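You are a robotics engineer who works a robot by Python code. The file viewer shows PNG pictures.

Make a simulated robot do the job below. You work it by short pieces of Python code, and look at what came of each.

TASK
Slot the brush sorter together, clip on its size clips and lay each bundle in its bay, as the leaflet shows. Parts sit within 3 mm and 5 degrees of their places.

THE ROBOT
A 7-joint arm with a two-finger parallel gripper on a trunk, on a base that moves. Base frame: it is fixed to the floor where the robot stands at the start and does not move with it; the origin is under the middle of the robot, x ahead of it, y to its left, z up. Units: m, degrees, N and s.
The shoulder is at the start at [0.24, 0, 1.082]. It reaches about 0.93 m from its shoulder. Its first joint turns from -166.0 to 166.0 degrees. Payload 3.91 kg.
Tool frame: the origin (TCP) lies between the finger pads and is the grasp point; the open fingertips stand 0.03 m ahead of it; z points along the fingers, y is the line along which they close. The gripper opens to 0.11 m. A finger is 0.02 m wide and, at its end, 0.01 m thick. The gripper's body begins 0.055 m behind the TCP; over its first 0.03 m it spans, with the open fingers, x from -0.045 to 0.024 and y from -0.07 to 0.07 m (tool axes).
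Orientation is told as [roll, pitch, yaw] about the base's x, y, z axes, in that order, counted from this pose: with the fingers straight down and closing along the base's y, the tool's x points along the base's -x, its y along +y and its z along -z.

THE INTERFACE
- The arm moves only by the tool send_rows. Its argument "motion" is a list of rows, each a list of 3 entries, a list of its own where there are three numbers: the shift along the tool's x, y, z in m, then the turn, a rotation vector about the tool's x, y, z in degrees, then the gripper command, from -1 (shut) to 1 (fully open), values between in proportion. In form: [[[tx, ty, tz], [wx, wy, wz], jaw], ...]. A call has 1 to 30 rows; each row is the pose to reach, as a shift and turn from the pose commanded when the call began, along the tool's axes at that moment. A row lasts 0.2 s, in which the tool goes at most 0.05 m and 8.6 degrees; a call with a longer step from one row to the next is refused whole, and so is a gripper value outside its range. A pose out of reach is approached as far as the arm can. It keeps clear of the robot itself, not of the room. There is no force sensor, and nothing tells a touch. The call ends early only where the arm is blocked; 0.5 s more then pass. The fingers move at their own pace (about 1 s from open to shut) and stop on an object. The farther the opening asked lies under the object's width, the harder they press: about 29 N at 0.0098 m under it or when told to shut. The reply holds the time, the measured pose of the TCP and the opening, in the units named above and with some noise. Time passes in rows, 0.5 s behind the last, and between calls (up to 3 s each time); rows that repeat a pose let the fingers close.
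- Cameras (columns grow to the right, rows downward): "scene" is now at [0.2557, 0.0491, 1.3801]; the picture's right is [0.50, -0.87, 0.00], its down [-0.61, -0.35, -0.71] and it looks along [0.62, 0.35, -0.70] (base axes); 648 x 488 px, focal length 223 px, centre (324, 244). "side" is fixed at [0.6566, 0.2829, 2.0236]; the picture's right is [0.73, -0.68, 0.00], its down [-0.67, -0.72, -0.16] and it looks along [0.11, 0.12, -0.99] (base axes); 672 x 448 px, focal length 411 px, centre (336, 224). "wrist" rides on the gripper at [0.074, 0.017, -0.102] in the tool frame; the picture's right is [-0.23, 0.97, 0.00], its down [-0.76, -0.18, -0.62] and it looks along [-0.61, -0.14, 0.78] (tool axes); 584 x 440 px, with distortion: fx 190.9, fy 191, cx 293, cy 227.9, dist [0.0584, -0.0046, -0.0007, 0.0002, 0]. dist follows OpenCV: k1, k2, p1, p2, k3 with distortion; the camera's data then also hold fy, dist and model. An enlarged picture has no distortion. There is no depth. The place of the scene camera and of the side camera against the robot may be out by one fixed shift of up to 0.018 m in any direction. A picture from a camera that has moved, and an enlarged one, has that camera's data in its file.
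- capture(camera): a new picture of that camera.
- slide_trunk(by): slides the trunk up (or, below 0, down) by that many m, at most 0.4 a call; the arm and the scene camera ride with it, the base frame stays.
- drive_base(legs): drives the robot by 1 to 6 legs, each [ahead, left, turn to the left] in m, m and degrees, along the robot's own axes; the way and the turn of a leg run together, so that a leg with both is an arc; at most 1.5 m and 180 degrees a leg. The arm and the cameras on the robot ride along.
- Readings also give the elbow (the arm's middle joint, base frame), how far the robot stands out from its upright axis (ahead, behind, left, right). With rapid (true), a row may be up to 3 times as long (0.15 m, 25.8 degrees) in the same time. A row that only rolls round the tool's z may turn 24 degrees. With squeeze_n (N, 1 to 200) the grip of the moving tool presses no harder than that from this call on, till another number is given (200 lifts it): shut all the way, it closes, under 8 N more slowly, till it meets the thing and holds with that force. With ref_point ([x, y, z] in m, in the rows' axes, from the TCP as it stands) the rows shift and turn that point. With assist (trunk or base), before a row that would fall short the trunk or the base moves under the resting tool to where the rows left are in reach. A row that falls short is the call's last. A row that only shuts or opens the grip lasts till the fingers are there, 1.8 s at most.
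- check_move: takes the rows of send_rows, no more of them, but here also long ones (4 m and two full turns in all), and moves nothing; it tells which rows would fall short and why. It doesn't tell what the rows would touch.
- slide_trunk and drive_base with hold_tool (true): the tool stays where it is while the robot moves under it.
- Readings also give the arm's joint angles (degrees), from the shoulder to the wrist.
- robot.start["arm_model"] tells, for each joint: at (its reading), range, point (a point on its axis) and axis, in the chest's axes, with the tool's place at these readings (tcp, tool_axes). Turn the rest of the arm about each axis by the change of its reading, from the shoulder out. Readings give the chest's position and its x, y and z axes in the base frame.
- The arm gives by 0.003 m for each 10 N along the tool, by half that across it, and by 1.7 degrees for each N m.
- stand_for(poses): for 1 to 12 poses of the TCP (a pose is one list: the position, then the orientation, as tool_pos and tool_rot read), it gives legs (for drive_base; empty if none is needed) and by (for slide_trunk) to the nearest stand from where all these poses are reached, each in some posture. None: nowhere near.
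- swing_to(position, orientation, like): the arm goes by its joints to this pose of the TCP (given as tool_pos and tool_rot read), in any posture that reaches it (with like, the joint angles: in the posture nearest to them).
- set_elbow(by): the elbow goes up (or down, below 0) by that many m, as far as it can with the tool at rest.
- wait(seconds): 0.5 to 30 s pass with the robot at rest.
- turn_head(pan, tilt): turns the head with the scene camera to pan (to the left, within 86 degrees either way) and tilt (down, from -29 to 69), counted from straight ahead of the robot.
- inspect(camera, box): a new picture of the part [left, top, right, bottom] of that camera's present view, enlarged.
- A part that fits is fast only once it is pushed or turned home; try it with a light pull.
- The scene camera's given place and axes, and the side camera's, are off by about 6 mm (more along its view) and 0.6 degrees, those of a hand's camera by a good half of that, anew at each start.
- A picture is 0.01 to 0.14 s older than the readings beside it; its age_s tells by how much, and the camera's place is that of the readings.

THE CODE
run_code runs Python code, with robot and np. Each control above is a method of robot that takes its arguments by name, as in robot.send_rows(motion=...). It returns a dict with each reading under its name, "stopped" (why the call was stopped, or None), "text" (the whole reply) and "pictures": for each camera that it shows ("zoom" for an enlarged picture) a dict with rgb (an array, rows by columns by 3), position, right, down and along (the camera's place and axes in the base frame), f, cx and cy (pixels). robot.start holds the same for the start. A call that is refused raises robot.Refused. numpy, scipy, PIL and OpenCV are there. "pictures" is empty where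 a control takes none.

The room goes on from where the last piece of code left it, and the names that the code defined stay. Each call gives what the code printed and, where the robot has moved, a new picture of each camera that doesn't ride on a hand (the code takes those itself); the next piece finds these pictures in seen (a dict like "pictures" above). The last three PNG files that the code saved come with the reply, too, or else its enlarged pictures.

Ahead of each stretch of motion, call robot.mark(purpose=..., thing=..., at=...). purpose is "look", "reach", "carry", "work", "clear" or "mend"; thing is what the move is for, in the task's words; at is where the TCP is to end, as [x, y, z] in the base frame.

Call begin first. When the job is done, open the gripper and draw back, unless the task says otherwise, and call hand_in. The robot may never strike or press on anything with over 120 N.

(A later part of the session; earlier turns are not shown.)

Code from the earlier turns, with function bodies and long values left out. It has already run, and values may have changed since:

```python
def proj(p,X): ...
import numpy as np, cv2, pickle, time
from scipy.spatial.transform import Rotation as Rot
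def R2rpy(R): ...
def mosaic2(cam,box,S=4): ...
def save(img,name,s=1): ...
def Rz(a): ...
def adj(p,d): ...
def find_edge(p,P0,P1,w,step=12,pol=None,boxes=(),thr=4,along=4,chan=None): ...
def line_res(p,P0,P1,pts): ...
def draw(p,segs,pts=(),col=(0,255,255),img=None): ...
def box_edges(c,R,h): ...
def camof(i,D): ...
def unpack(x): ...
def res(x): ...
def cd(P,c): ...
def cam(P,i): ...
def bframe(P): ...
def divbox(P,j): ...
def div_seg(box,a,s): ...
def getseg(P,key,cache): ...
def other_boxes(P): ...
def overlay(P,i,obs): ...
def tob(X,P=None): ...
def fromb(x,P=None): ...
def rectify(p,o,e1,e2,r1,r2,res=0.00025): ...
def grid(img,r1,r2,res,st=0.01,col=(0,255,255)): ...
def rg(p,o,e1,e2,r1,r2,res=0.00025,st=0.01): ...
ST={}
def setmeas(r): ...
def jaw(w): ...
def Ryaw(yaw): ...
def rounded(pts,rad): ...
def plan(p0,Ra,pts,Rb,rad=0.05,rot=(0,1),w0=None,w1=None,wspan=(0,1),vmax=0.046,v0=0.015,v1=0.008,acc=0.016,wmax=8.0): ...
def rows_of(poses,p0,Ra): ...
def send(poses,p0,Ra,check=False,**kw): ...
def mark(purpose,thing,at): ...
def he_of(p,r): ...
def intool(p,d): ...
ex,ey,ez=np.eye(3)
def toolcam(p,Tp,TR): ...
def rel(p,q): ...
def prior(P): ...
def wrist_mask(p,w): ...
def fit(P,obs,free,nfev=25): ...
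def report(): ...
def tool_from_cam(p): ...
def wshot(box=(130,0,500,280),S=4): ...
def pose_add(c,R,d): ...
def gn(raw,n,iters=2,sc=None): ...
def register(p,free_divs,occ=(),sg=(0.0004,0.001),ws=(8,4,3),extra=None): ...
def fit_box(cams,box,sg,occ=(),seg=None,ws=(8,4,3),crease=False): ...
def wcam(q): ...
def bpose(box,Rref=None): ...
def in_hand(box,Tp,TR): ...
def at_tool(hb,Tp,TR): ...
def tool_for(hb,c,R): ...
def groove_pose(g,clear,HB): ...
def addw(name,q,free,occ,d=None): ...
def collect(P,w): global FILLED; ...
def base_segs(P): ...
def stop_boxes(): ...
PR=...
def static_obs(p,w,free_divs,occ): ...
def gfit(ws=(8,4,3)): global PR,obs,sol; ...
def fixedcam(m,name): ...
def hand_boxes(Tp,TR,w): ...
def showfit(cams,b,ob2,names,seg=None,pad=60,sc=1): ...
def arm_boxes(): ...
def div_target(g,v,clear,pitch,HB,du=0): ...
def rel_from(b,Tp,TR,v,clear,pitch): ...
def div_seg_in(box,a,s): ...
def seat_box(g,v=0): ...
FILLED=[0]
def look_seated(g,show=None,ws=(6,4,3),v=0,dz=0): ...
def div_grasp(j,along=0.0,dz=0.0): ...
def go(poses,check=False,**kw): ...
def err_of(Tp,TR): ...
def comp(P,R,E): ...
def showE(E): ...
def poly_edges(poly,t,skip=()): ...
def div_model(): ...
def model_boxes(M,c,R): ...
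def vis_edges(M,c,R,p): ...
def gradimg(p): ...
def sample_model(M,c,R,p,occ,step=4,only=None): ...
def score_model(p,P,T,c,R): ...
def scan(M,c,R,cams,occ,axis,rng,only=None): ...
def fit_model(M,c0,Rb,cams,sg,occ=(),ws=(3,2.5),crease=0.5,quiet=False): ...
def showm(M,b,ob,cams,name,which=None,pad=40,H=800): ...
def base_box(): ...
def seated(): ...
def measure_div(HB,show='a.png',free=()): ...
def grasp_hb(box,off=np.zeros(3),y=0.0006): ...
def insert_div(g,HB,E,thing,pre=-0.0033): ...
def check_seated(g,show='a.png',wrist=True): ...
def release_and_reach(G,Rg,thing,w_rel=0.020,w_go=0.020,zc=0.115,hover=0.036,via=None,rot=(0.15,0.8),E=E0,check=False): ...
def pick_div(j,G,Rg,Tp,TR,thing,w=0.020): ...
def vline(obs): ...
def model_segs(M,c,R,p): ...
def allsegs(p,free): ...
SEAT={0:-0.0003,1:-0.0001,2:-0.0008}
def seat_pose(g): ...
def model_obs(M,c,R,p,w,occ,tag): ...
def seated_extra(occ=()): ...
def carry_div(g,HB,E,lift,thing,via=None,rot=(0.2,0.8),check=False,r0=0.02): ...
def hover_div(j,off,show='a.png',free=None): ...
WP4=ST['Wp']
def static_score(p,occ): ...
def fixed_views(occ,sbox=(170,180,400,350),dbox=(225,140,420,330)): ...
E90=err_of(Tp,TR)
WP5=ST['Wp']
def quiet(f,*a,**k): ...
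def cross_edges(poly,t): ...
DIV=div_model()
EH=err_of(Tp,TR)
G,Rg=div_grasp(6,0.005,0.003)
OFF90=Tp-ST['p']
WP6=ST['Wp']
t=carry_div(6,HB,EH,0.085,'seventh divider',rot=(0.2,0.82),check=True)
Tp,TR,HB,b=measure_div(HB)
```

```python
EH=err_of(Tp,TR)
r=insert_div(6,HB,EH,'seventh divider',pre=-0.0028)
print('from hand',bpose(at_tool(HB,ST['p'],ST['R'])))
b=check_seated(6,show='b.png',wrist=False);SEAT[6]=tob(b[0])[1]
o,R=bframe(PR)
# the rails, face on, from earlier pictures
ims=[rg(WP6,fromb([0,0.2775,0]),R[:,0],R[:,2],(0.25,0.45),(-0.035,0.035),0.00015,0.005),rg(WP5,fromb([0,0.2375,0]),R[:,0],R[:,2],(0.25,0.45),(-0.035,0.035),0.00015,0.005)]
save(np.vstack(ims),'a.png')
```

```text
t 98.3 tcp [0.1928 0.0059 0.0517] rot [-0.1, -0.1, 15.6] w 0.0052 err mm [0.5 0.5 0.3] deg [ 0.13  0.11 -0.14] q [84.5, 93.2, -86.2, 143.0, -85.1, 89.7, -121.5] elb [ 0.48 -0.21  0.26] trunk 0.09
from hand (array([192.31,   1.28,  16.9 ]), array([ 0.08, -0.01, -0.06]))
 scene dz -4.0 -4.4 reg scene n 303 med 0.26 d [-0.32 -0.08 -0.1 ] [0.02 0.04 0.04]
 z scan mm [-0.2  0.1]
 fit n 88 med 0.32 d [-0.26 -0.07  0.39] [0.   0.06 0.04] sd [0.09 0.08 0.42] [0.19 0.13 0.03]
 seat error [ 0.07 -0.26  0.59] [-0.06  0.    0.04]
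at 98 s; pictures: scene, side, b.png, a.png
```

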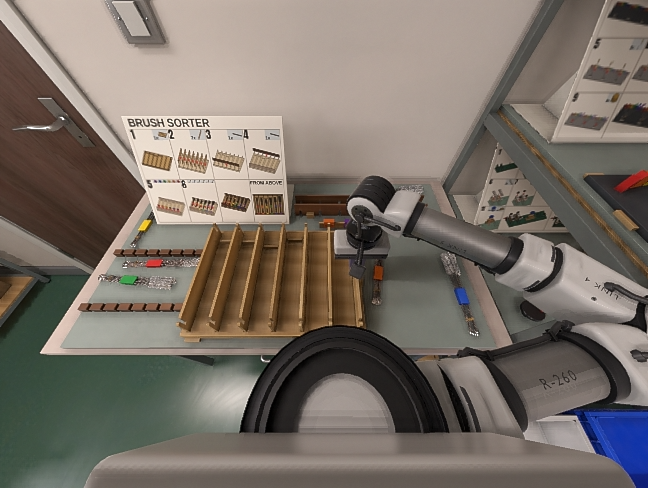

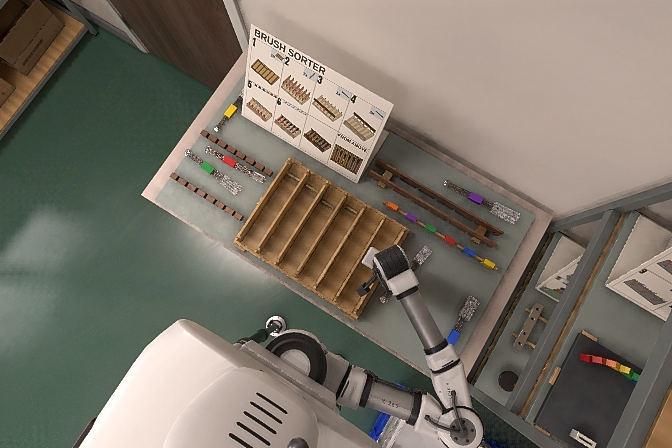

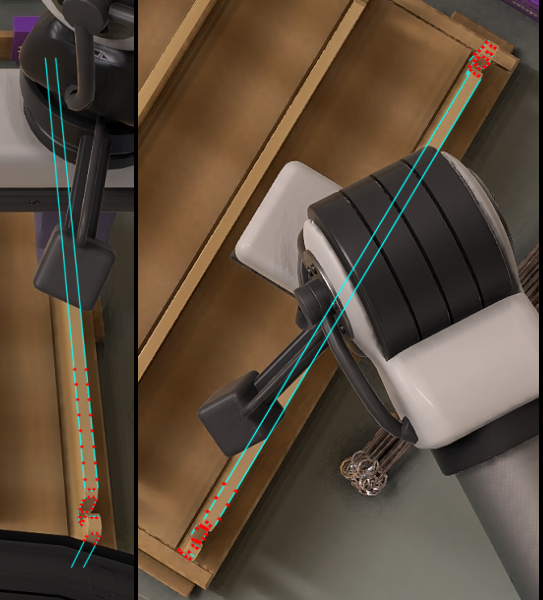

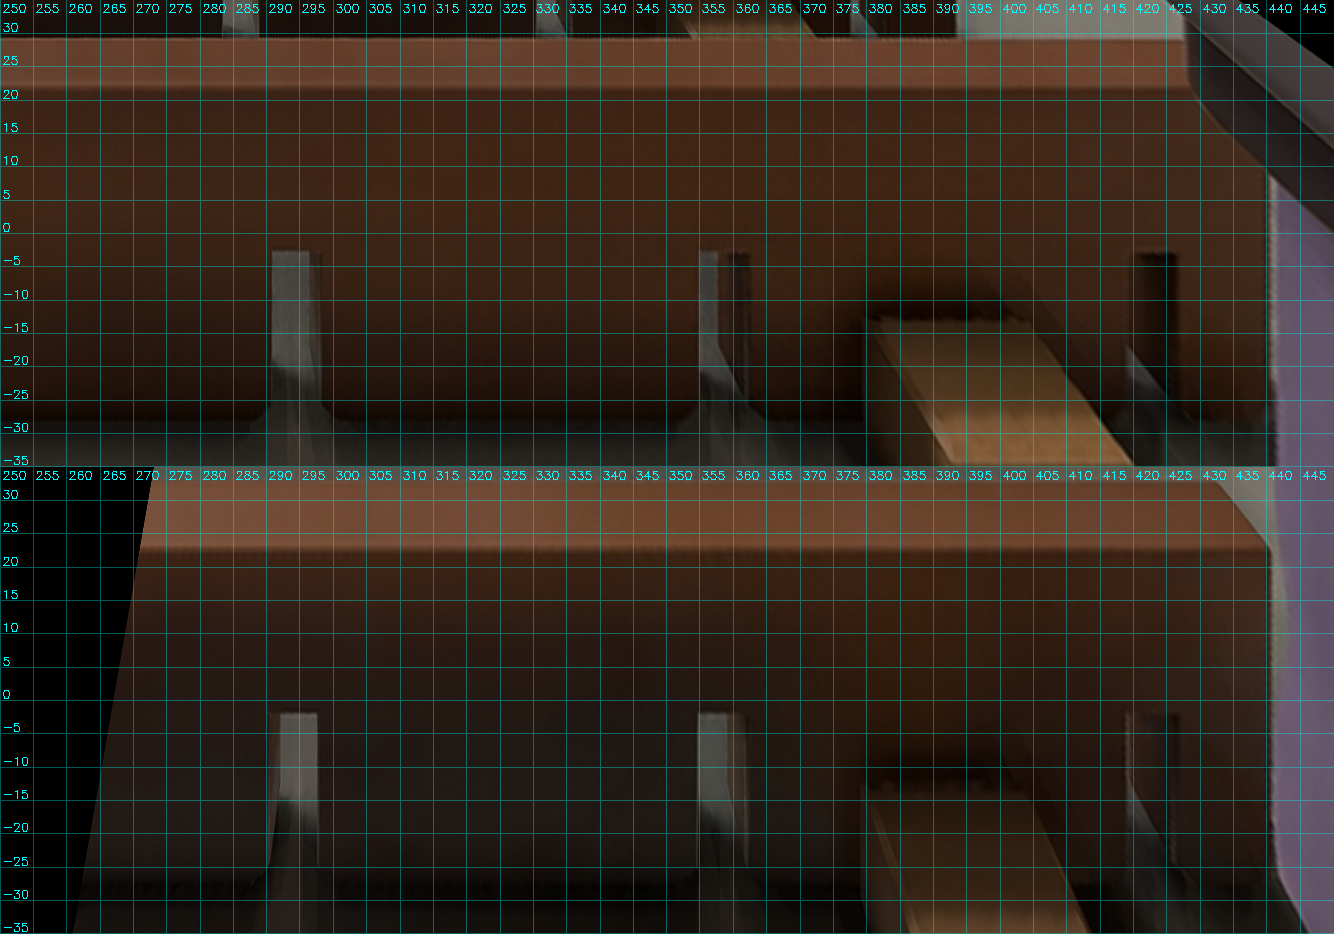

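```python
def rail_model():
    L=0.2096;H=0.0249;s=0.0035;c=0.002;pt=PR['pitch'];f=0.0002
    poly=[(-L,H),(-L,-H+.003),(-L+c,-H)]
    for g in range(7):
        u=(g-3)*pt;poly+=[(u-s-c,-H),(u-s,-H+.003),(u-s,f),(u+s,f),(u+s,-H+.003),(u+s+c,-H)]
    poly+=[(L-c,-H),(L,-H+.003),(L,H)]
    bx=[(np.array([0,0,(H+f)/2]),np.array([L,.0029,(H-f)/2]))]
    e=[-L]+[x for g in range(7) for x in((g-3)*pt-s,(g-3)*pt+s)]+[L]
    for a,b in zip(e[::2],e[1::2]): bx.append((np.array([(a+b)/2,0,(f-H)/2]),np.array([(b-a)/2,.0029,(H+f)/2])))
    return dict(E=poly_edges(poly,0.0029)+[x for x in cross_edges(poly,0.0029) if x[0][2]>0.02],boxes=bx,h=np.array([L,.0029,H]))
RAIL=rail_model()
o,R=bframe(PR)
RP={}
rc=[cam(PR,'side'),cam(PR,'s0'),cam(PR,'s2'),cam(PR,'w2'),WP4,WP5]
for n,v in((1,0.2342),(2,0.2738)): RP[n]=(fromb([0.2305,v,-0.0005]),R,RAIL['h'])
for n in(1,2):
    occ=[divbox(PR,j) for j in(4,5,6)]+model_boxes(RAIL,*RP[3-n][:2])+[other_boxes(PR)[3]]
    b,ob=fit_model(RAIL,*RP[n][:2],rc,[.002,.002,.001,.02,.003,.01],occ,ws=(5,3,2.5));RP[n]=b;print(bpose(b,R))
showm(RAIL,b,ob,rc,'a.png',which=[0,5],H=600)
```

```text
fit n 1048 med 0.33 d [-0.86  1.17 -0.56] [-0.25  0.   -0.03] sd [0.03 0.01 0.03] [0.02 0.01 0.01]
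(array([229.64, 235.37,  -1.06]), array([-0.25,  0.  , -0.03]))
 fit n 1010 med 0.19 d [-0.86  1.55 -0.65] [ 0.13 -0.07 -0.03] sd [0.03 0.01 0.03] [0.02 0.02 0.01]
(array([229.64, 275.35,  -1.15]), array([ 0.13, -0.07, -0.03]))
at 98 s; pictures: a.png
```

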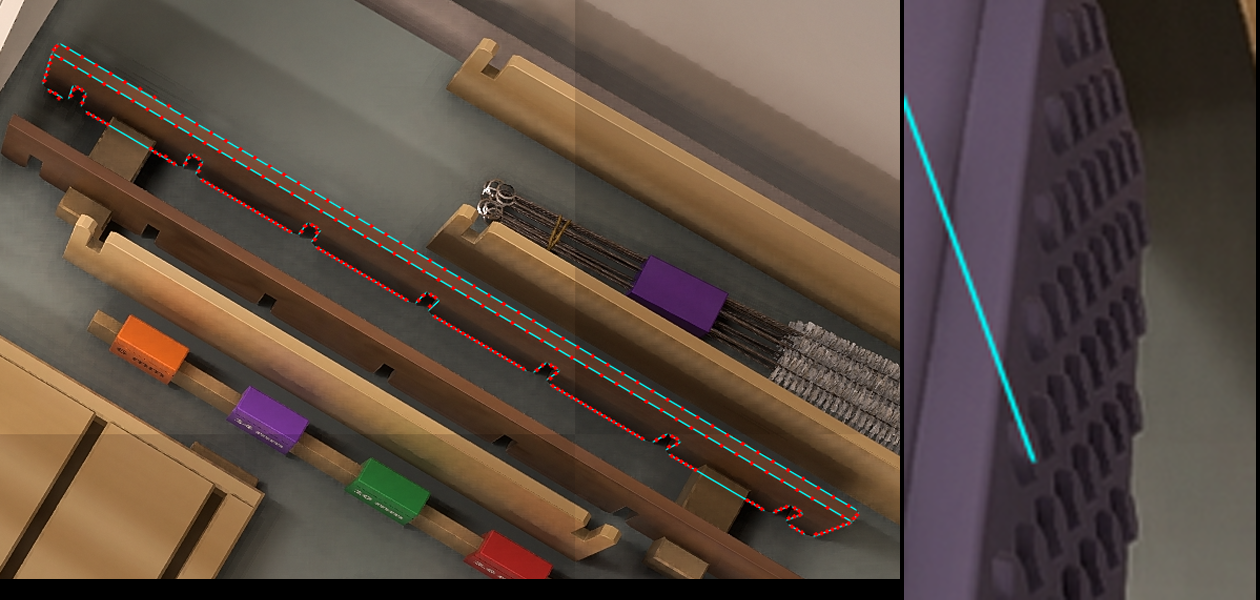

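```python
def rail_grasp(n,along):
    c,Rr,h=RP[n];return c+Rr[:,0]*along+[0,0,h[2]],Ryaw(PR['bh']-90)
def hover_rail(n,off,rails,show='a.png'):
    W=wshot((100,0,500,280));p=wcam(W);p['position']=p['position']+off
    se=seated_extra()
    def ex_(p,w):
        out=se(p,w)
        for m in rails: out+=model_obs(RAIL,*RP[m][:2],p,w,[RP[k_] for k_ in rails if k_!=m],('r',m))
        return out
    p,ob,d=register(p,[],occ=seated(),sg=(0.0015,0.001),ws=(14,7,3),extra=ex_);Tp,TR=tool_from_cam(p)
    print(' tcp',tob(Tp),R2rpy(TR),'E',*showE(err_of(Tp,TR)),'n on rail',sum(len(o_[3]) for o_ in ob if o_[0]==('r',n)))
    if show: save(draw(p,[o_[1:3] for o_ in ob],[o_[3] for o_ in ob]),show,0.7)
    ST['W']=W;ST['Wp']=p;return Tp,TR
G,Rg=rail_grasp(2,-0.032)
t=release_and_reach(G,Rg,'front rail',hover=0.036,rot=(0.15,0.8),w_go=0.018,E=(E90[0],np.eye(3)),check=True);assert 'every row' in t
r=release_and_reach(G,Rg,'front rail',hover=0.036,rot=(0.15,0.8),w_go=0.018,E=(E90[0],np.eye(3)))
Tp,TR=hover_rail(2,OFF90,[1,2]);print(tob(G))
```

```text
every row is in reach
t 99.2 tcp [0.1919 0.0053 0.0506] rot [-0.1, -0.1, 15.6] w 0.0202 err mm [-0.4 -0.1 -0.8] deg [ 0.13  0.11 -0.14] q [84.5, 93.2, -86.5, 143.1, -85.4, 89.6, -121.5] elb [ 0.48 -0.21  0.26] trunk 0.09
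t 103.0 tcp [0.1975 0.2775 0.0585] rot [0.2, 0.2, -74.4] w 0.0182 err mm [-0.4 -0.6 -0.4] deg [ 0.2   0.2  -0.02] q [51.4, 99.5, -95.4, 88.6, -80.3, 84.7, -53.7] elb [ 0.38 -0.03  0.29] trunk 0.09
 reg wrist n 308 med 0.37 d [ 1.01  1.29 -1.13] [-0.01  0.01  0.05]
 tcp [0.198  0.2753 0.0598] [  0.199    0.2024 -74.4485] E [ 0.12 -2.82  0.89] [ 0.2   0.2  -0.07] n on rail 138
[0.1976 0.2754 0.0237]
at 103 s; pictures: scene, side, a.png
```

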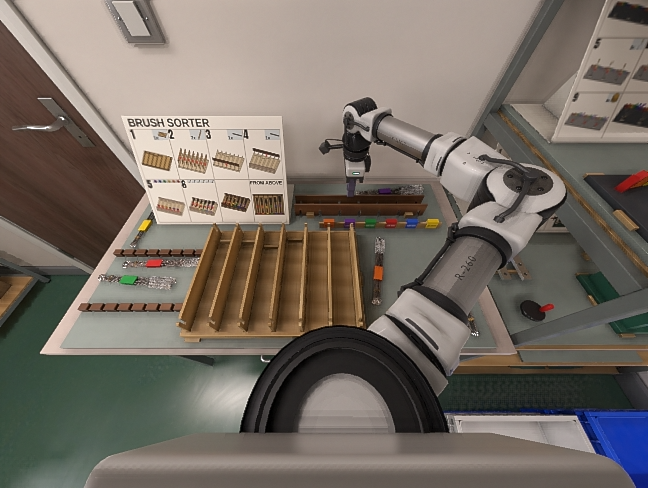

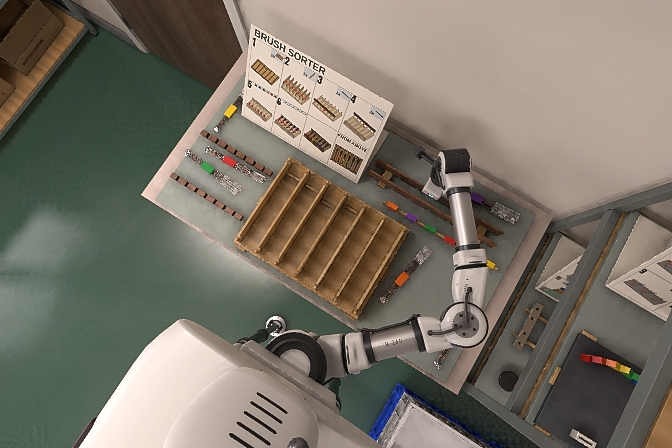

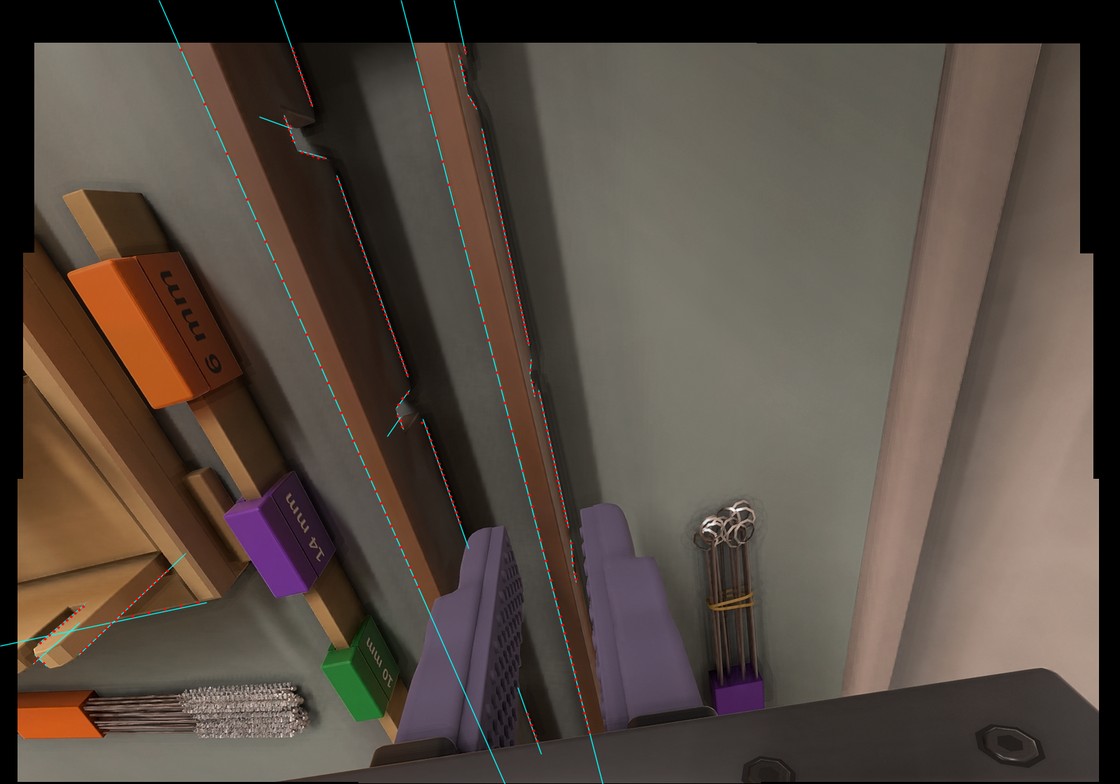

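```python
rb=hand_boxes(ST['p'],ST['R'],ST['w'])+arm_boxes()
cams=fixed_views(rb+seated(),sbox=(110,150,450,350),dbox=(225,120,420,330));CAMS_A=cams
for g in range(7):
    occ=rb+[base_box()]+[seat_box(k_) for k_ in range(7) if k_!=g]
    b,ob=fit_model(DIV,*seat_pose(g),cams,[.001,.0005,.002,.015,.01,.003],occ,quiet=True)
    print(g,((tob(b[0])-tob(seat_box(g)[0]))*1e3).round(2),bpose(b)[1]);SEAT[g]=tob(b[0])[1]
# leaflet plane
LBL,LBR,LTR=fromb([-0.4149,0.1913,-0.0202]),fromb([0.0046,0.1928,-0.0221]),fromb([0.0043,0.3423,0.2384])
o,R=bframe(PR);e2=R@np.array([0,0.5,0.866]);LO=fromb([0.0046,0.1925,-0.0215])
ims=[rectify(c_,LO,R[:,0],e2,(-0.115,-0.005),(0.02,0.11),0.00008) for c_ in cams]
save(ims[0],'a.png');save(ims[1],'b.png');LEAF=ims
```

```text
scene dz -4.1 -4.5 reg scene n 366 med 0.26 d [-0.37 -0.02 -0.06] [0.02 0.04 0.05]
0 [-0.13 -0.27  0.2 ] [-0.01 -0.08  0.02]
1 [-0.03 -0.33  0.37] [-0.04  0.02 -0.  ]
2 [-0.02 -0.32  0.33] [-0.04 -0.05  0.04]
3 [ 0.03 -0.24  0.4 ] [ 0.03 -0.03  0.05]
4 [ 0.01 -0.41  0.66] [-0.02 -0.02  0.06]
5 [ 0.02 -0.27  0.59] [-0.03  0.1   0.09]
6 [ 0.12 -0.29  0.64] [-0.02 -0.    0.05]
at 103 s; pictures: a.png, b.png
```

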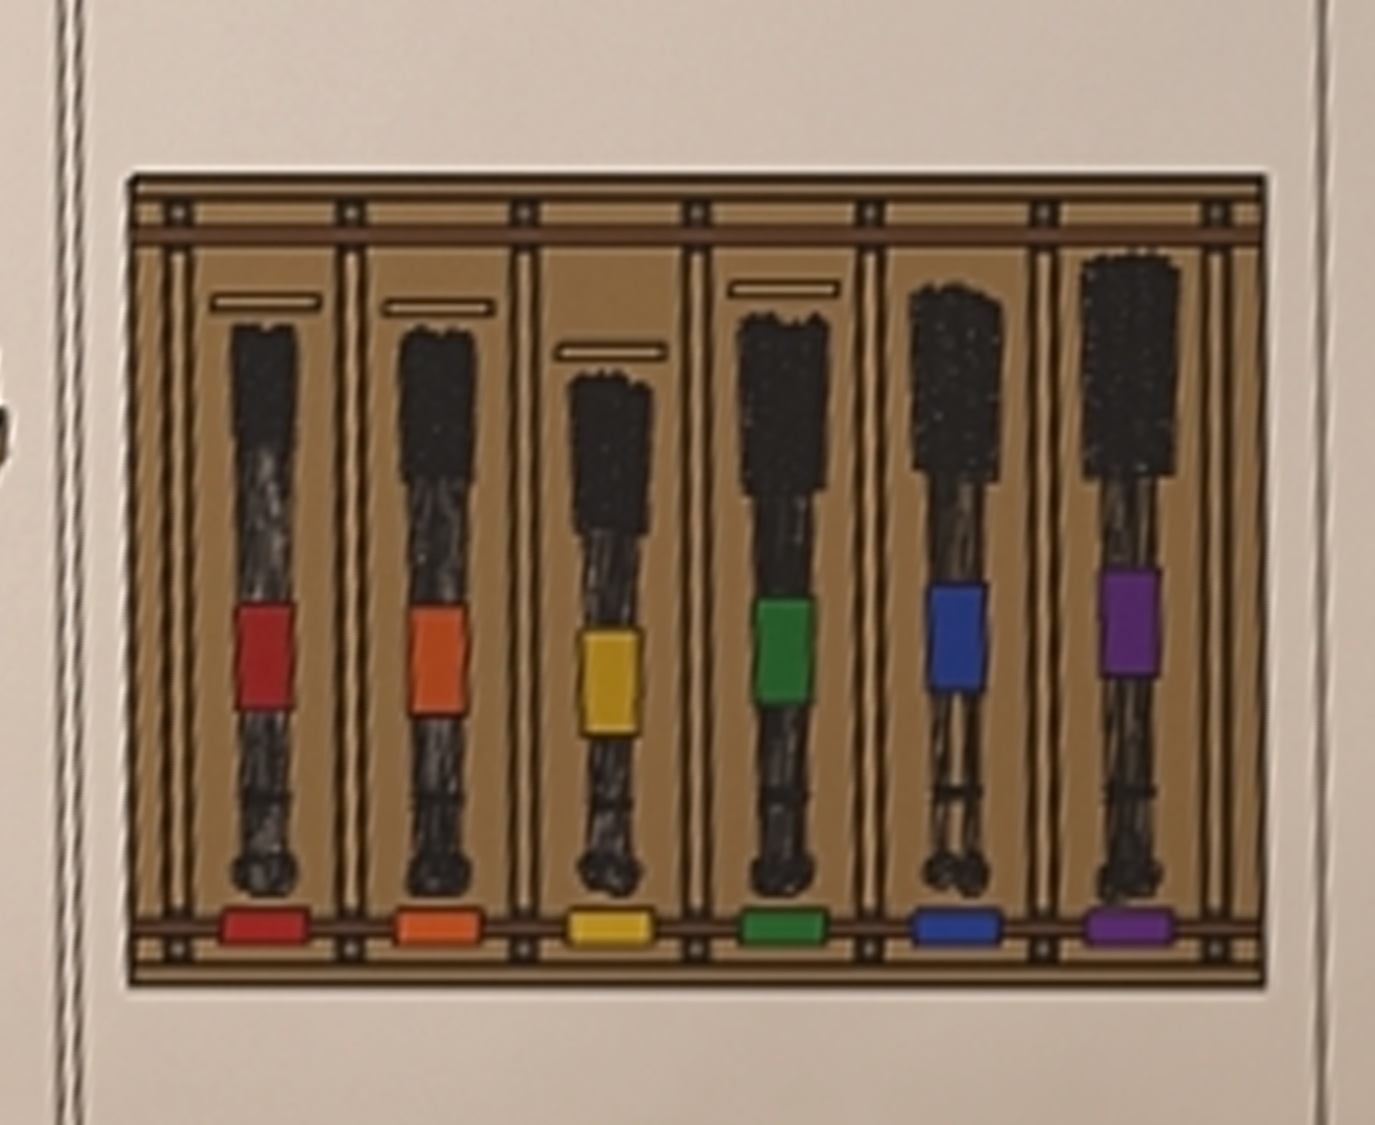

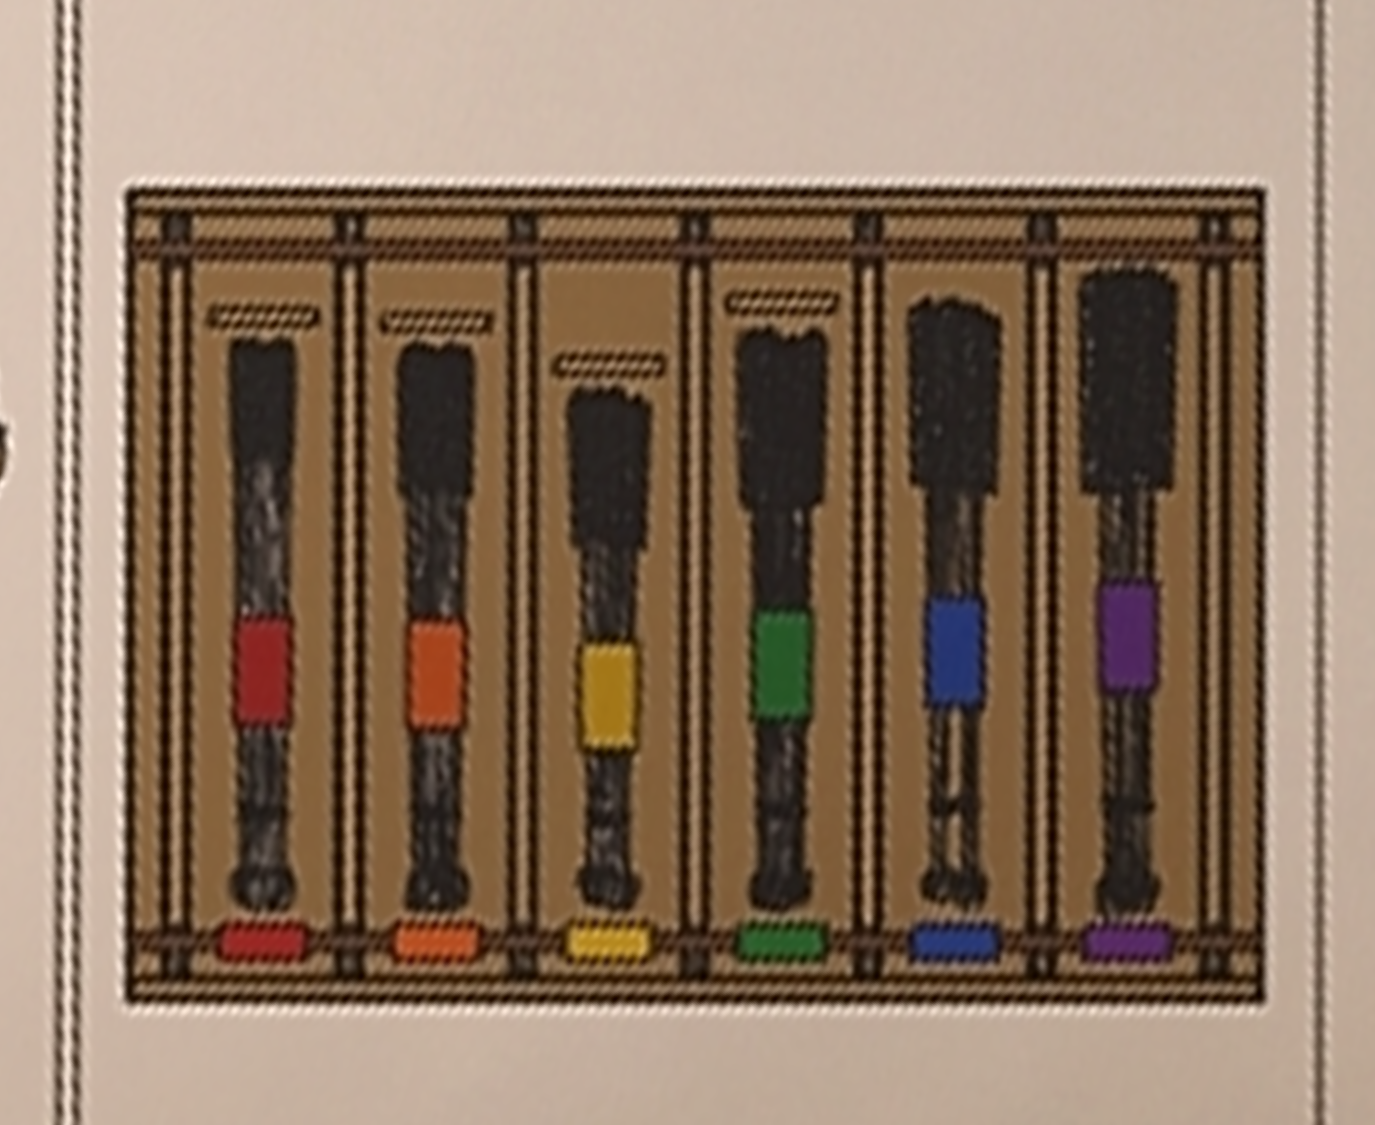

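```python
OFF90=Tp-ST['p'];E90=err_of(Tp,TR);WP7=ST['Wp']
def pick_box(box,G,Rg,Tp,TR,thing,w,wr=(0.004,0.0068),**kw):
    E=err_of(Tp,TR);off=Tp-ST['p'];Gc,Rc=comp(G,Rg,E)
    p0,Ra=ST['TC']
    ps=plan(p0,Ra,[np.r_[Gc[:2],p0[2]-0.012],Gc],Rc,rad=0.01,rot=(0,0.5),w1=w,v0=0.008,v1=0.005,acc=0.008);ps+=[(Gc,Rc,0.0)]
    mark('reach',thing,G);go(ps,**kw)
    assert wr[0]<ST['w']<wr[1]
    HB=grasp_hb(box,off);print(HB[0]);return HB
def drive(legs,**kw):
    p0,Ra=ST['p'].copy(),ST['R'].copy();r=robot.drive_base(legs=legs,**kw);setmeas(r)
    dy=Rot.from_matrix(ST['R']@Ra.T).as_rotvec(degrees=True)[2];Rr=Rz(dy)
    ST['TC']=(ST['p']+Rr@(ST['TC'][0]-p0),Rr@ST['TC'][1]);ST['cp'],ST['cR']=ST['TC']
    sh=np.array(r['chest position'])+0.1*np.array(r['chest axes'][0])
    print('drive',r['stopped'],'t',r['t'],'tcp',tob(ST['p']),r['tool_rot'],'shoulder',tob(sh),r['robot x, y, heading']);return r
HB=pick_box(RP[2],G,Rg,Tp,TR,'front rail',0.018)
p0,Ra=ST['TC'];o,R=bframe(PR)
P1=p0+[0,0,0.10]-R[:,1]*0.03
ps=plan(p0,Ra,[p0+[0,0,0.10],P1],Ra,rad=0.03,w1=0.0,v0=0.008,v1=0.012,acc=0.012)
mark('carry','front rail',fromb([-0.032,-0.128,0.05]))
r=go(ps)
r=drive([[-0.143,0.0,0.0]])
```

```text
t 104.7 tcp [0.1983 0.278  0.0236] rot [0.1, -0.4, -74.4] w 0.0053 err mm [ 0.8 -0.2  0.8] deg [ 0.3  -0.2  -0.09] q [50.8, 97.1, -98.1, 88.7, -83.0, 82.3, -53.1] elb [ 0.39 -0.03  0.27] trunk 0.09
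[-0.0307  0.0006  0.0262]
t 106.1 tcp [0.199  0.2475 0.1249] rot [0.1, -0.3, -74.4] w 0.0053 err mm [ 1.5 -0.7  2.1] deg [ 0.3  -0.1  -0.09] q [55.5, 105.0, -90.0, 94.0, -75.3, 89.1, -51.6] elb [ 0.39 -0.05  0.33] trunk 0.09
drive None t 107.7 tcp [0.1984 0.1049 0.1249] [0.1, -0.3, -74.4] shoulder [ 0.1262 -0.4244  0.2338] [0.1334, 0.1519, 15.6]
at 108 s; pictures: scene, side
```

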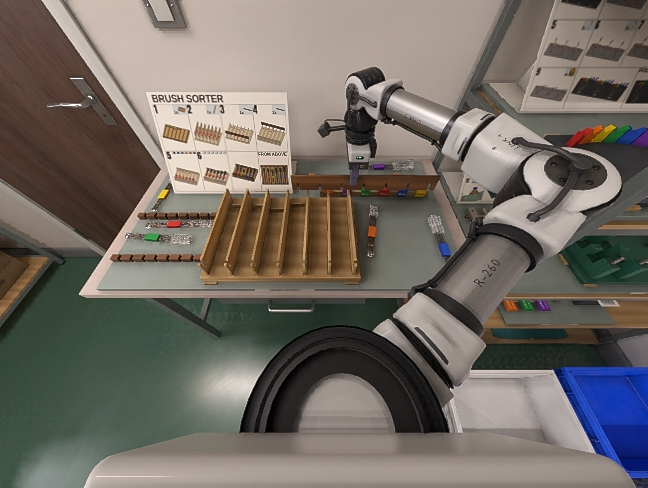

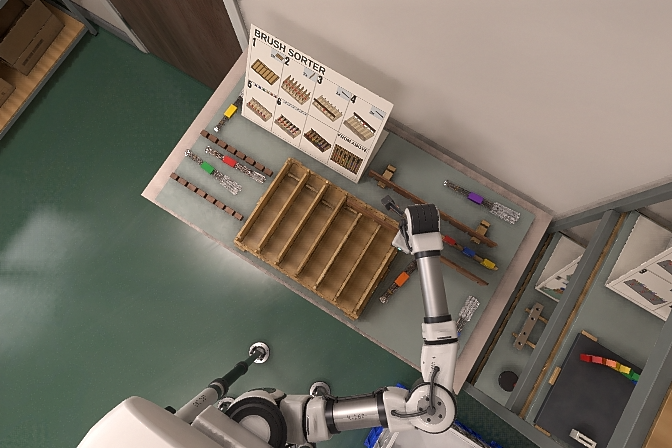

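```python
def reregister_scene(guess,sbox,occ):
    ms=mosaic2('scene',list(sbox),6);q=dict(ms)
    for k_ in('position','right','down','along'): q[k_]=guess[k_]
    P,T=static_score(q,occ);best=(-1,None);o,R=bframe(PR)
    for du in np.arange(-0.004,0.0041,0.001):
        for dv in np.arange(-0.004,0.0041,0.001):
            d=R@[du,dv,0];s=score_model(q,P,T,-d,np.eye(3))
            if s>best[0]: best=(s,d)
    q['position']=q['position']+best[1];print('scan',tob(best[1]+o))
    a,ob,_=register(q,[],occ=occ+seated(),sg=(0.002,0.002),ws=(3,2.5,2.5),extra=seated_extra(occ))
    ST['scene0']={k_:a[k_] for k_ in('position','right','down','along')};ST['scene_zrep']=ms['position'][2]
    return a,ob
g0={k_:CAMS_A[0][k_] for k_ in('position','right','down','along')};g0['position']=g0['position']+R@[-0.0006,-0.1426,0]
hb=at_tool(HB,ST['p']+OFF90,ST['R'])
a,ob=reregister_scene(g0,(180,160,400,300),hand_boxes(ST['p'],ST['R'],ST['w'])+arm_boxes()+[hb])
save(draw(a,[o_[1:3] for o_ in ob],[o_[3] for o_ in ob]),'b.png',0.9)
def rail_target(v,dz,HB,du=0):
    o,R=bframe(PR);Rt=R if (R@HB[1].T@ex)@R[:,0]<0 else R@Rz(180)
    return tool_for(HB,fromb([du,v,0.025+dz]),Rt)
VF=-0.1280
P1,R1=comp(*rail_target(VF,0.056,HB),(E90[0],E90[1]));print(tob(P1),R2rpy(R1))
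p0,Ra=ST['TC']
ps=plan(p0,Ra,[np.r_[P1[:2],P1[2]+0.025],P1],R1,rad=0.025,w1=0.0,v0=0.012,v1=0.003,acc=0.010)
t=go(ps,check=True);assert 'every row' in t
mark('carry','front rail',P1-[0,0,0.056]);r=go(ps)
```

```text
scan [0. 0. 0.]
 reg scene n 313 med 0.26 d [-0.37  0.61 -0.32] [0.07 0.06 0.01]
[-0.0309 -0.1257  0.1061] [ -0.3493  -0.5335 -74.3067]
every row is in reach
t 110.5 tcp [-0.0297 -0.1256  0.106 ] rot [-0.3, -0.5, -74.4] w 0.0053 err mm [ 1.2  0.1 -0.1] deg [ 0.05  0.03 -0.09] q [41.3, 106.0, -82.6, 133.8, -73.2, 84.7, 2.8] elb [ 0.33 -0.14  0.34] trunk 0.089
at 111 s; pictures: scene, side, b.png
```

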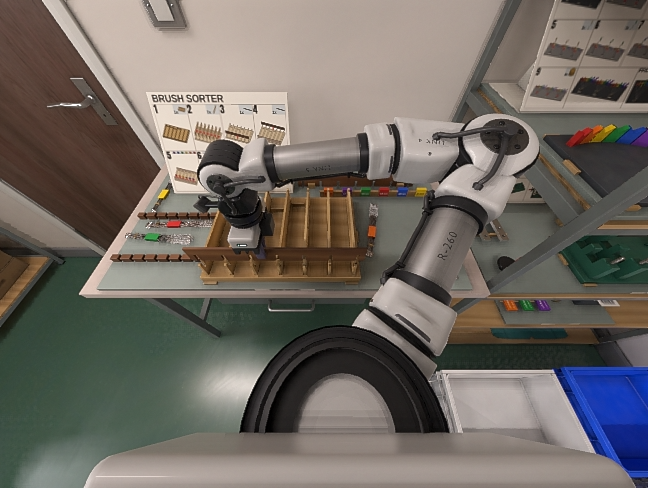

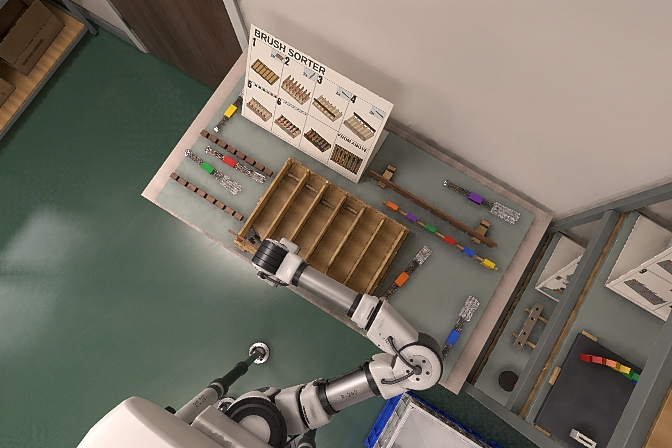

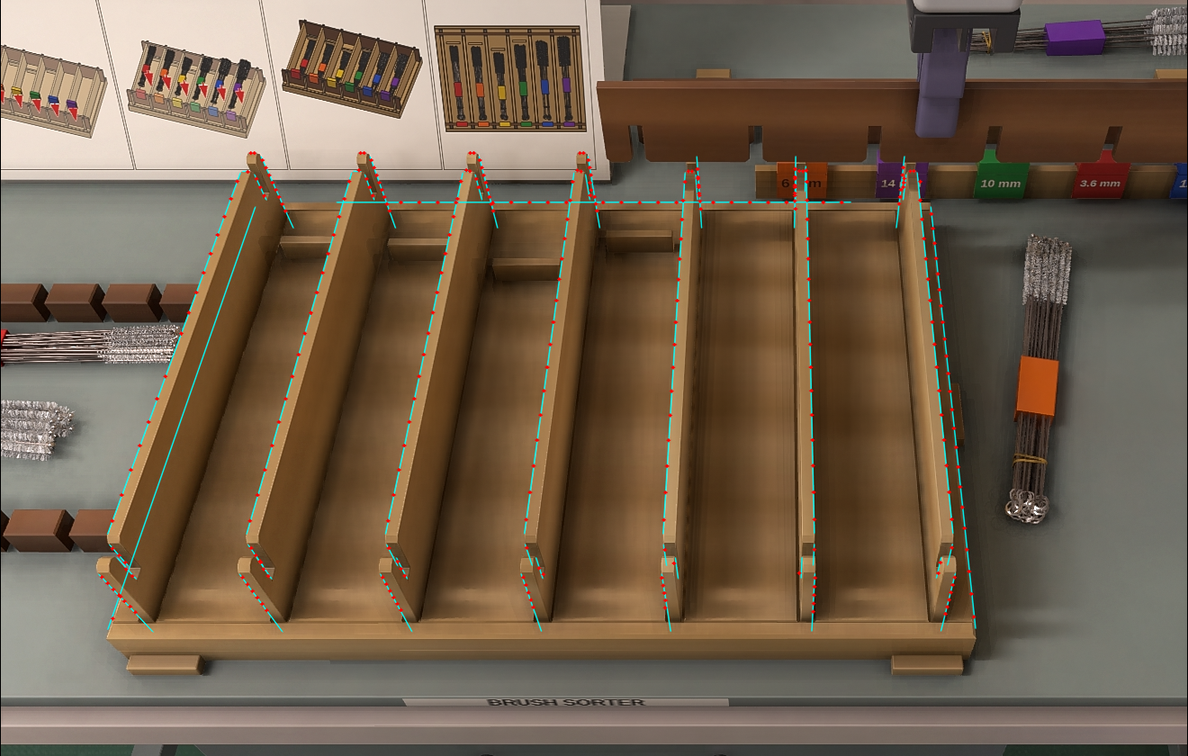

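```python
SBOX=(180,160,400,300)
PLACED=[]   # (model,c,R) of rails and clips that are in place
def placed_boxes(): return [(c,R_,M['h']) for M,c,R_ in PLACED]
def world_extra(occ=()):
    se=seated_extra(list(occ)+placed_boxes())
    def f(p,w):
        out=se(p,w)
        for i,(M,c,R_) in enumerate(PLACED): out+=model_obs(M,c,R_,p,w,[base_box()]+seated()+[b for j,b in enumerate(placed_boxes()) if j!=i]+list(occ),('p',i))
        return out
    return f
def wrist_reg(off,occ=(),ws=(12,6,3),box=(100,0,500,280),extra=None):
    W=wshot(box);p=wcam(W);p['position']=p['position']+off;we=world_extra(occ)
    p,ob,d=register(p,[],occ=seated()+placed_boxes()+list(occ),sg=(0.0015,0.001),ws=ws,extra=(lambda p,w:we(p,w)+extra(p,w)) if extra else we)
    ST['Wp']=p;ST['Wob']=ob;return (p,*tool_from_cam(p))
def measure_held(M,HB,off,show='a.png',sg=[.001,.001,.001,.01,.01,.01],Rref=None,lat=[1e-5,.002,1e-5,.005,1e-5,.01]):
    hb=at_tool(HB,ST['p']+off,ST['R'])
    p,Tp,TR=wrist_reg(off,occ=[hb]);hb=at_tool(HB,Tp,TR);rb=hand_boxes(Tp,TR,ST['w'])+arm_boxes()+placed_boxes()
    cams=[p]+fixed_views(rb+seated()+[hb],sbox=SBOX);occ=rb+[base_box()]+[x for g in FILLED for x in model_boxes(DIV,*seat_pose(g))]
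    b,_=fit_model(M,hb[0],hb[1],[p],lat,occ,ws=(6,3),quiet=True)
    rng=np.arange(-0.005,0.00501,0.0002);sc=scan(M,b[0],b[1],cams[1:],occ,0,rng,only=lambda A,B:abs(A[0]-B[0])<1e-4)
    print(' scan best mm',(rng[sc.argmax(1)]*1e3).round(1),(rng[sc.sum(0).argmax()]*1e3).round(1))
    b,ob2=fit_model(M,b[0]+b[1][:,0]*rng[sc.sum(0).argmax()],b[1],cams,sg,occ)
    H2=in_hand(b,Tp,TR);Rr=bframe(PR)[1];Rref=Rr@Rz(0 if b[1][:,0]@Rr[:,0]>0 else 180)
    print(' pose',*bpose(b,Rref),'in hand',(H2[0]*1e3).round(2),Rot.from_matrix(H2[1]@HB[1].T).as_rotvec(degrees=True).round(2),'E',*showE(err_of(Tp,TR)))
    if show: showm(M,b,ob2,cams,show,which=[1,2],H=550)
    ST['cams']=cams;ST['ob2']=ob2
    return Tp,TR,H2,b
Tp,TR,HB,b=measure_held(RAIL,HB,OFF90)
p=ST['Wp'];save(draw(p,[o_[1:3] for o_ in ST['Wob']]+model_segs(RAIL,b[0],b[1],p),[o_[3] for o_ in ST['Wob']]),'b.png',0.8)
```

```text
reg wrist n 127 med 0.26 d [-1.18 -1.07  0.19] [ 0.02 -0.02  0.05]
 scene dz 0.0 0.4 reg scene n 103 med 0.37 d [-0.02  0.21 -0.28] [-0.01 -0.   -0.  ]
 scan best mm [1.6 1.2] 1.6
 fit n 464 med 0.41 d [-0.02  0.19  1.84] [-0.16  0.09 -0.02] sd [0.04 0.03 0.06] [0.02 0.03 0.02]
 pose [   2.25 -128.47   82.3 ] [-0.21 -0.06 -0.11] in hand [-32.25   0.56  24.38] [0.09 0.09 0.02] E [ 0.72 -3.16  0.26] [ 0.08  0.04 -0.16]
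at 111 s; pictures: a.png, b.png
```

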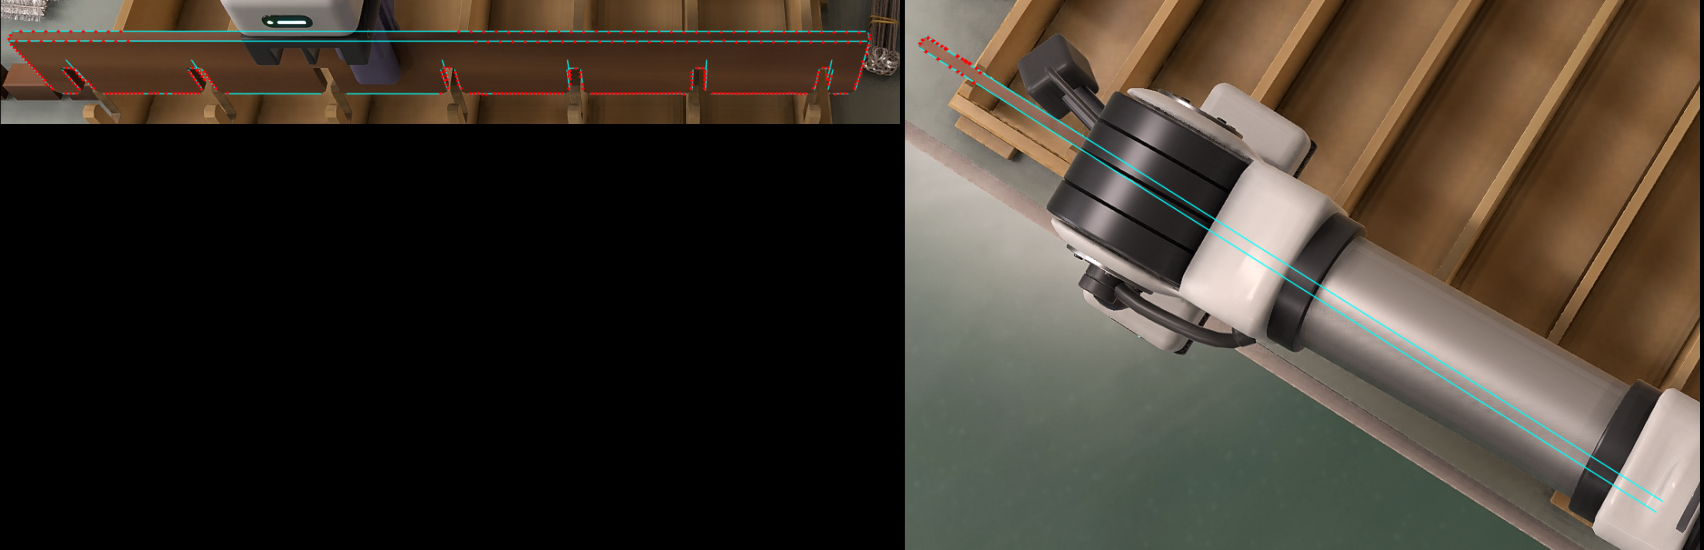

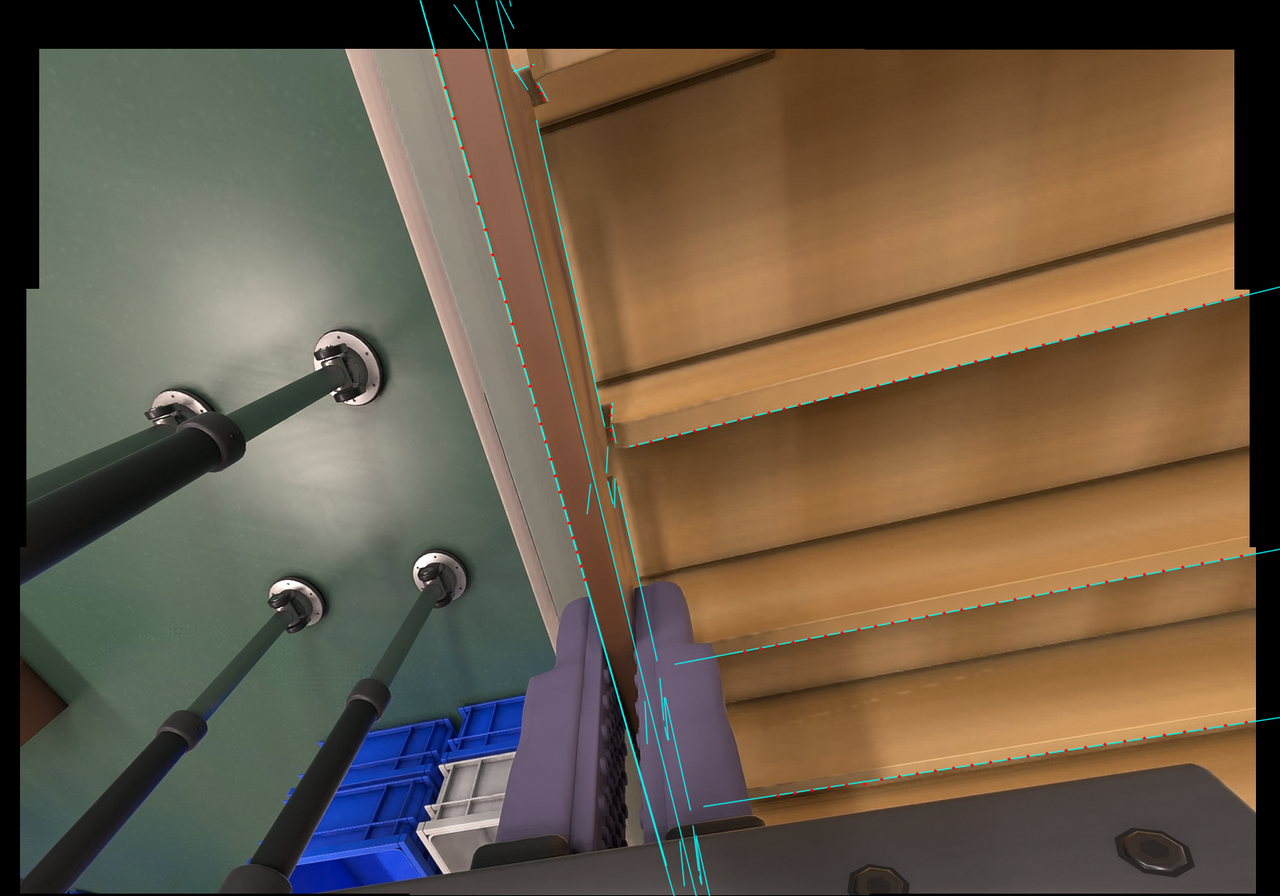

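```python
cams=ST['cams'];occ=hand_boxes(Tp,TR,ST['w'])+arm_boxes()+[base_box()]+[x for g in FILLED for x in model_boxes(DIV,*seat_pose(g))]
b2_,ob2=fit_model(RAIL,b[0],b[1],cams[1:],[.003,.003,.003,.003,.01,.01],occ);print(bpose(b2_,R))
p=cams[2];ims=[]
for s in(-0.195,):
    uv=proj(p,b2_[0]+b2_[1]@[s,0,0.0]).astype(int);q=dict(p);K=6
    crop=p['rgb'][uv[1]-50:uv[1]+50,uv[0]-50:uv[0]+70];q['rgb']=cv2.resize(crop,None,fx=K,fy=K,interpolation=cv2.INTER_CUBIC);q['f']=p['f']*K;q['cx']=(p['cx']-uv[0]+50)*K;q['cy']=(p['cy']-uv[1]+50)*K
    ims.append(draw(q,model_segs(RAIL,b2_[0],b2_[1],q)))
save(ims[0],'a.png')
p=cams[1];im=draw(p,model_segs(RAIL,b2_[0],b2_[1],p));save(im[490:760,0:1150],'b.png',1.4)
```

```text
fit n 325 med 0.32 d [-0.08  0.72 -1.19] [0.22 0.22 0.11] sd [0.05 0.1  0.17] [0.04 0.06 0.03]
(array([   2.17, -127.76,   81.11]), array([0.01, 0.16, 0.  ]))
at 111 s; pictures: a.png, b.png
```

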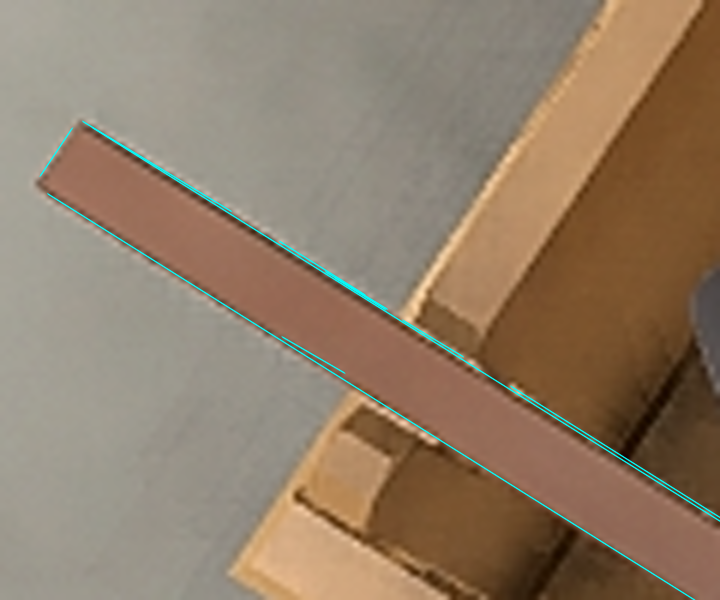

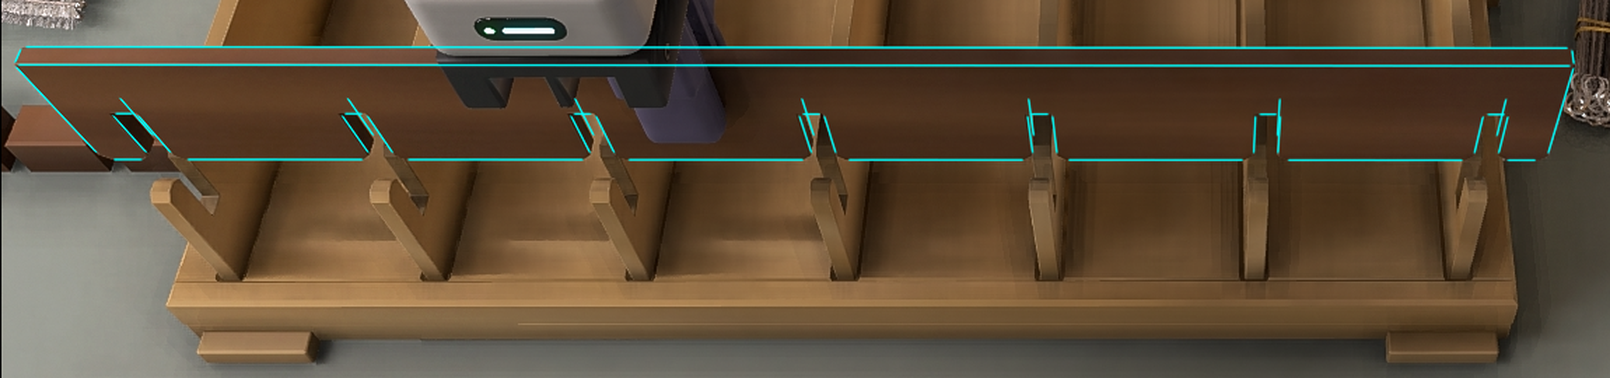

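```python
bb=(fromb([0.0022,-0.1280,0.0813]),Rot.from_matrix([b[1],b2_[1]]).mean().as_matrix(),b[2]);HB=in_hand(bb,Tp,TR)
ER=err_of(Tp,TR);OFF90b=Tp-ST['p']
def insert_rail(v,HB,E,thing):
    ps=[(*comp(*rail_target(v,dz,HB),E),0.0) for dz in(0.052,0.045,0.037,0.031,0.027,0.024,0.021,0.016,0.010,0.005,0.001,-0.002)]
    mark('carry',thing,ps[-1][0]);return go(ps)
r=insert_rail(VF,HB,ER,'front rail')
def check_placed(M,c,R_,show='a.png',sg=[.001,.001,.002,.01,.01,.003]):
    rb=hand_boxes(ST['p'],ST['R'],ST['w'])+arm_boxes()+placed_boxes()
    cams=fixed_views(rb+seated()+[(c,R_,M['h'])],sbox=SBOX);occ=rb+[base_box()]+[x for g in FILLED for x in model_boxes(DIV,*seat_pose(g))]
    rng=np.arange(-0.003,0.03,0.0003);sc=scan(M,c,R_,cams[:1],occ,2,rng,only=lambda A,B:A[2]>0.01 and B[2]>0.01);print(' z scan mm',(rng[sc.argmax(1)]*1e3).round(1))
    b,ob2=fit_model(M,c,R_,cams,sg,occ);print(' place error',((tob(b[0])-tob(c))*1e3).round(2),bpose(b,R_)[1])
    p=cams[0];im=draw(p,model_segs(M,b[0],b[1],p));save(im[150:800,60:1160],show,1.2);ST['cams']=cams
    return b
print('from hand',bpose(at_tool(HB,ST['p']+OFF90b,ST['R']),R))
b=check_placed(RAIL,fromb([0,VF,0.025]),R)
```

```text
t 113.1 tcp [-0.0335 -0.1265  0.0492] rot [-0.3, -0.4, -74.3] w 0.0053 err mm [-0.4 -0.8  1.4] deg [-0.05  0.18 -0.05] q [39.4, 102.0, -91.5, 134.9, -82.3, 80.9, 4.8] elb [ 0.32 -0.13  0.31] trunk 0.089
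from hand (array([  -1.63, -128.83,   24.45]), array([-0.13,  0.14,  0.11]))
 scene dz 1.5 0.7 reg scene n 72 med 0.25 d [ 0.04  0.18 -0.59] [-0.01 -0.01 -0.01]
 z scan mm [-0.]
 fit n 202 med 0.12 d [-0.08  0.61 -0.69] [ 0.42  0.1  -0.  ] sd [0.07 0.12 0.22] [0.06 0.07 0.03]
 place error [-0.08  0.61 -0.69] [ 0.42  0.1  -0.  ]
at 113 s; pictures: scene, side, a.png
```

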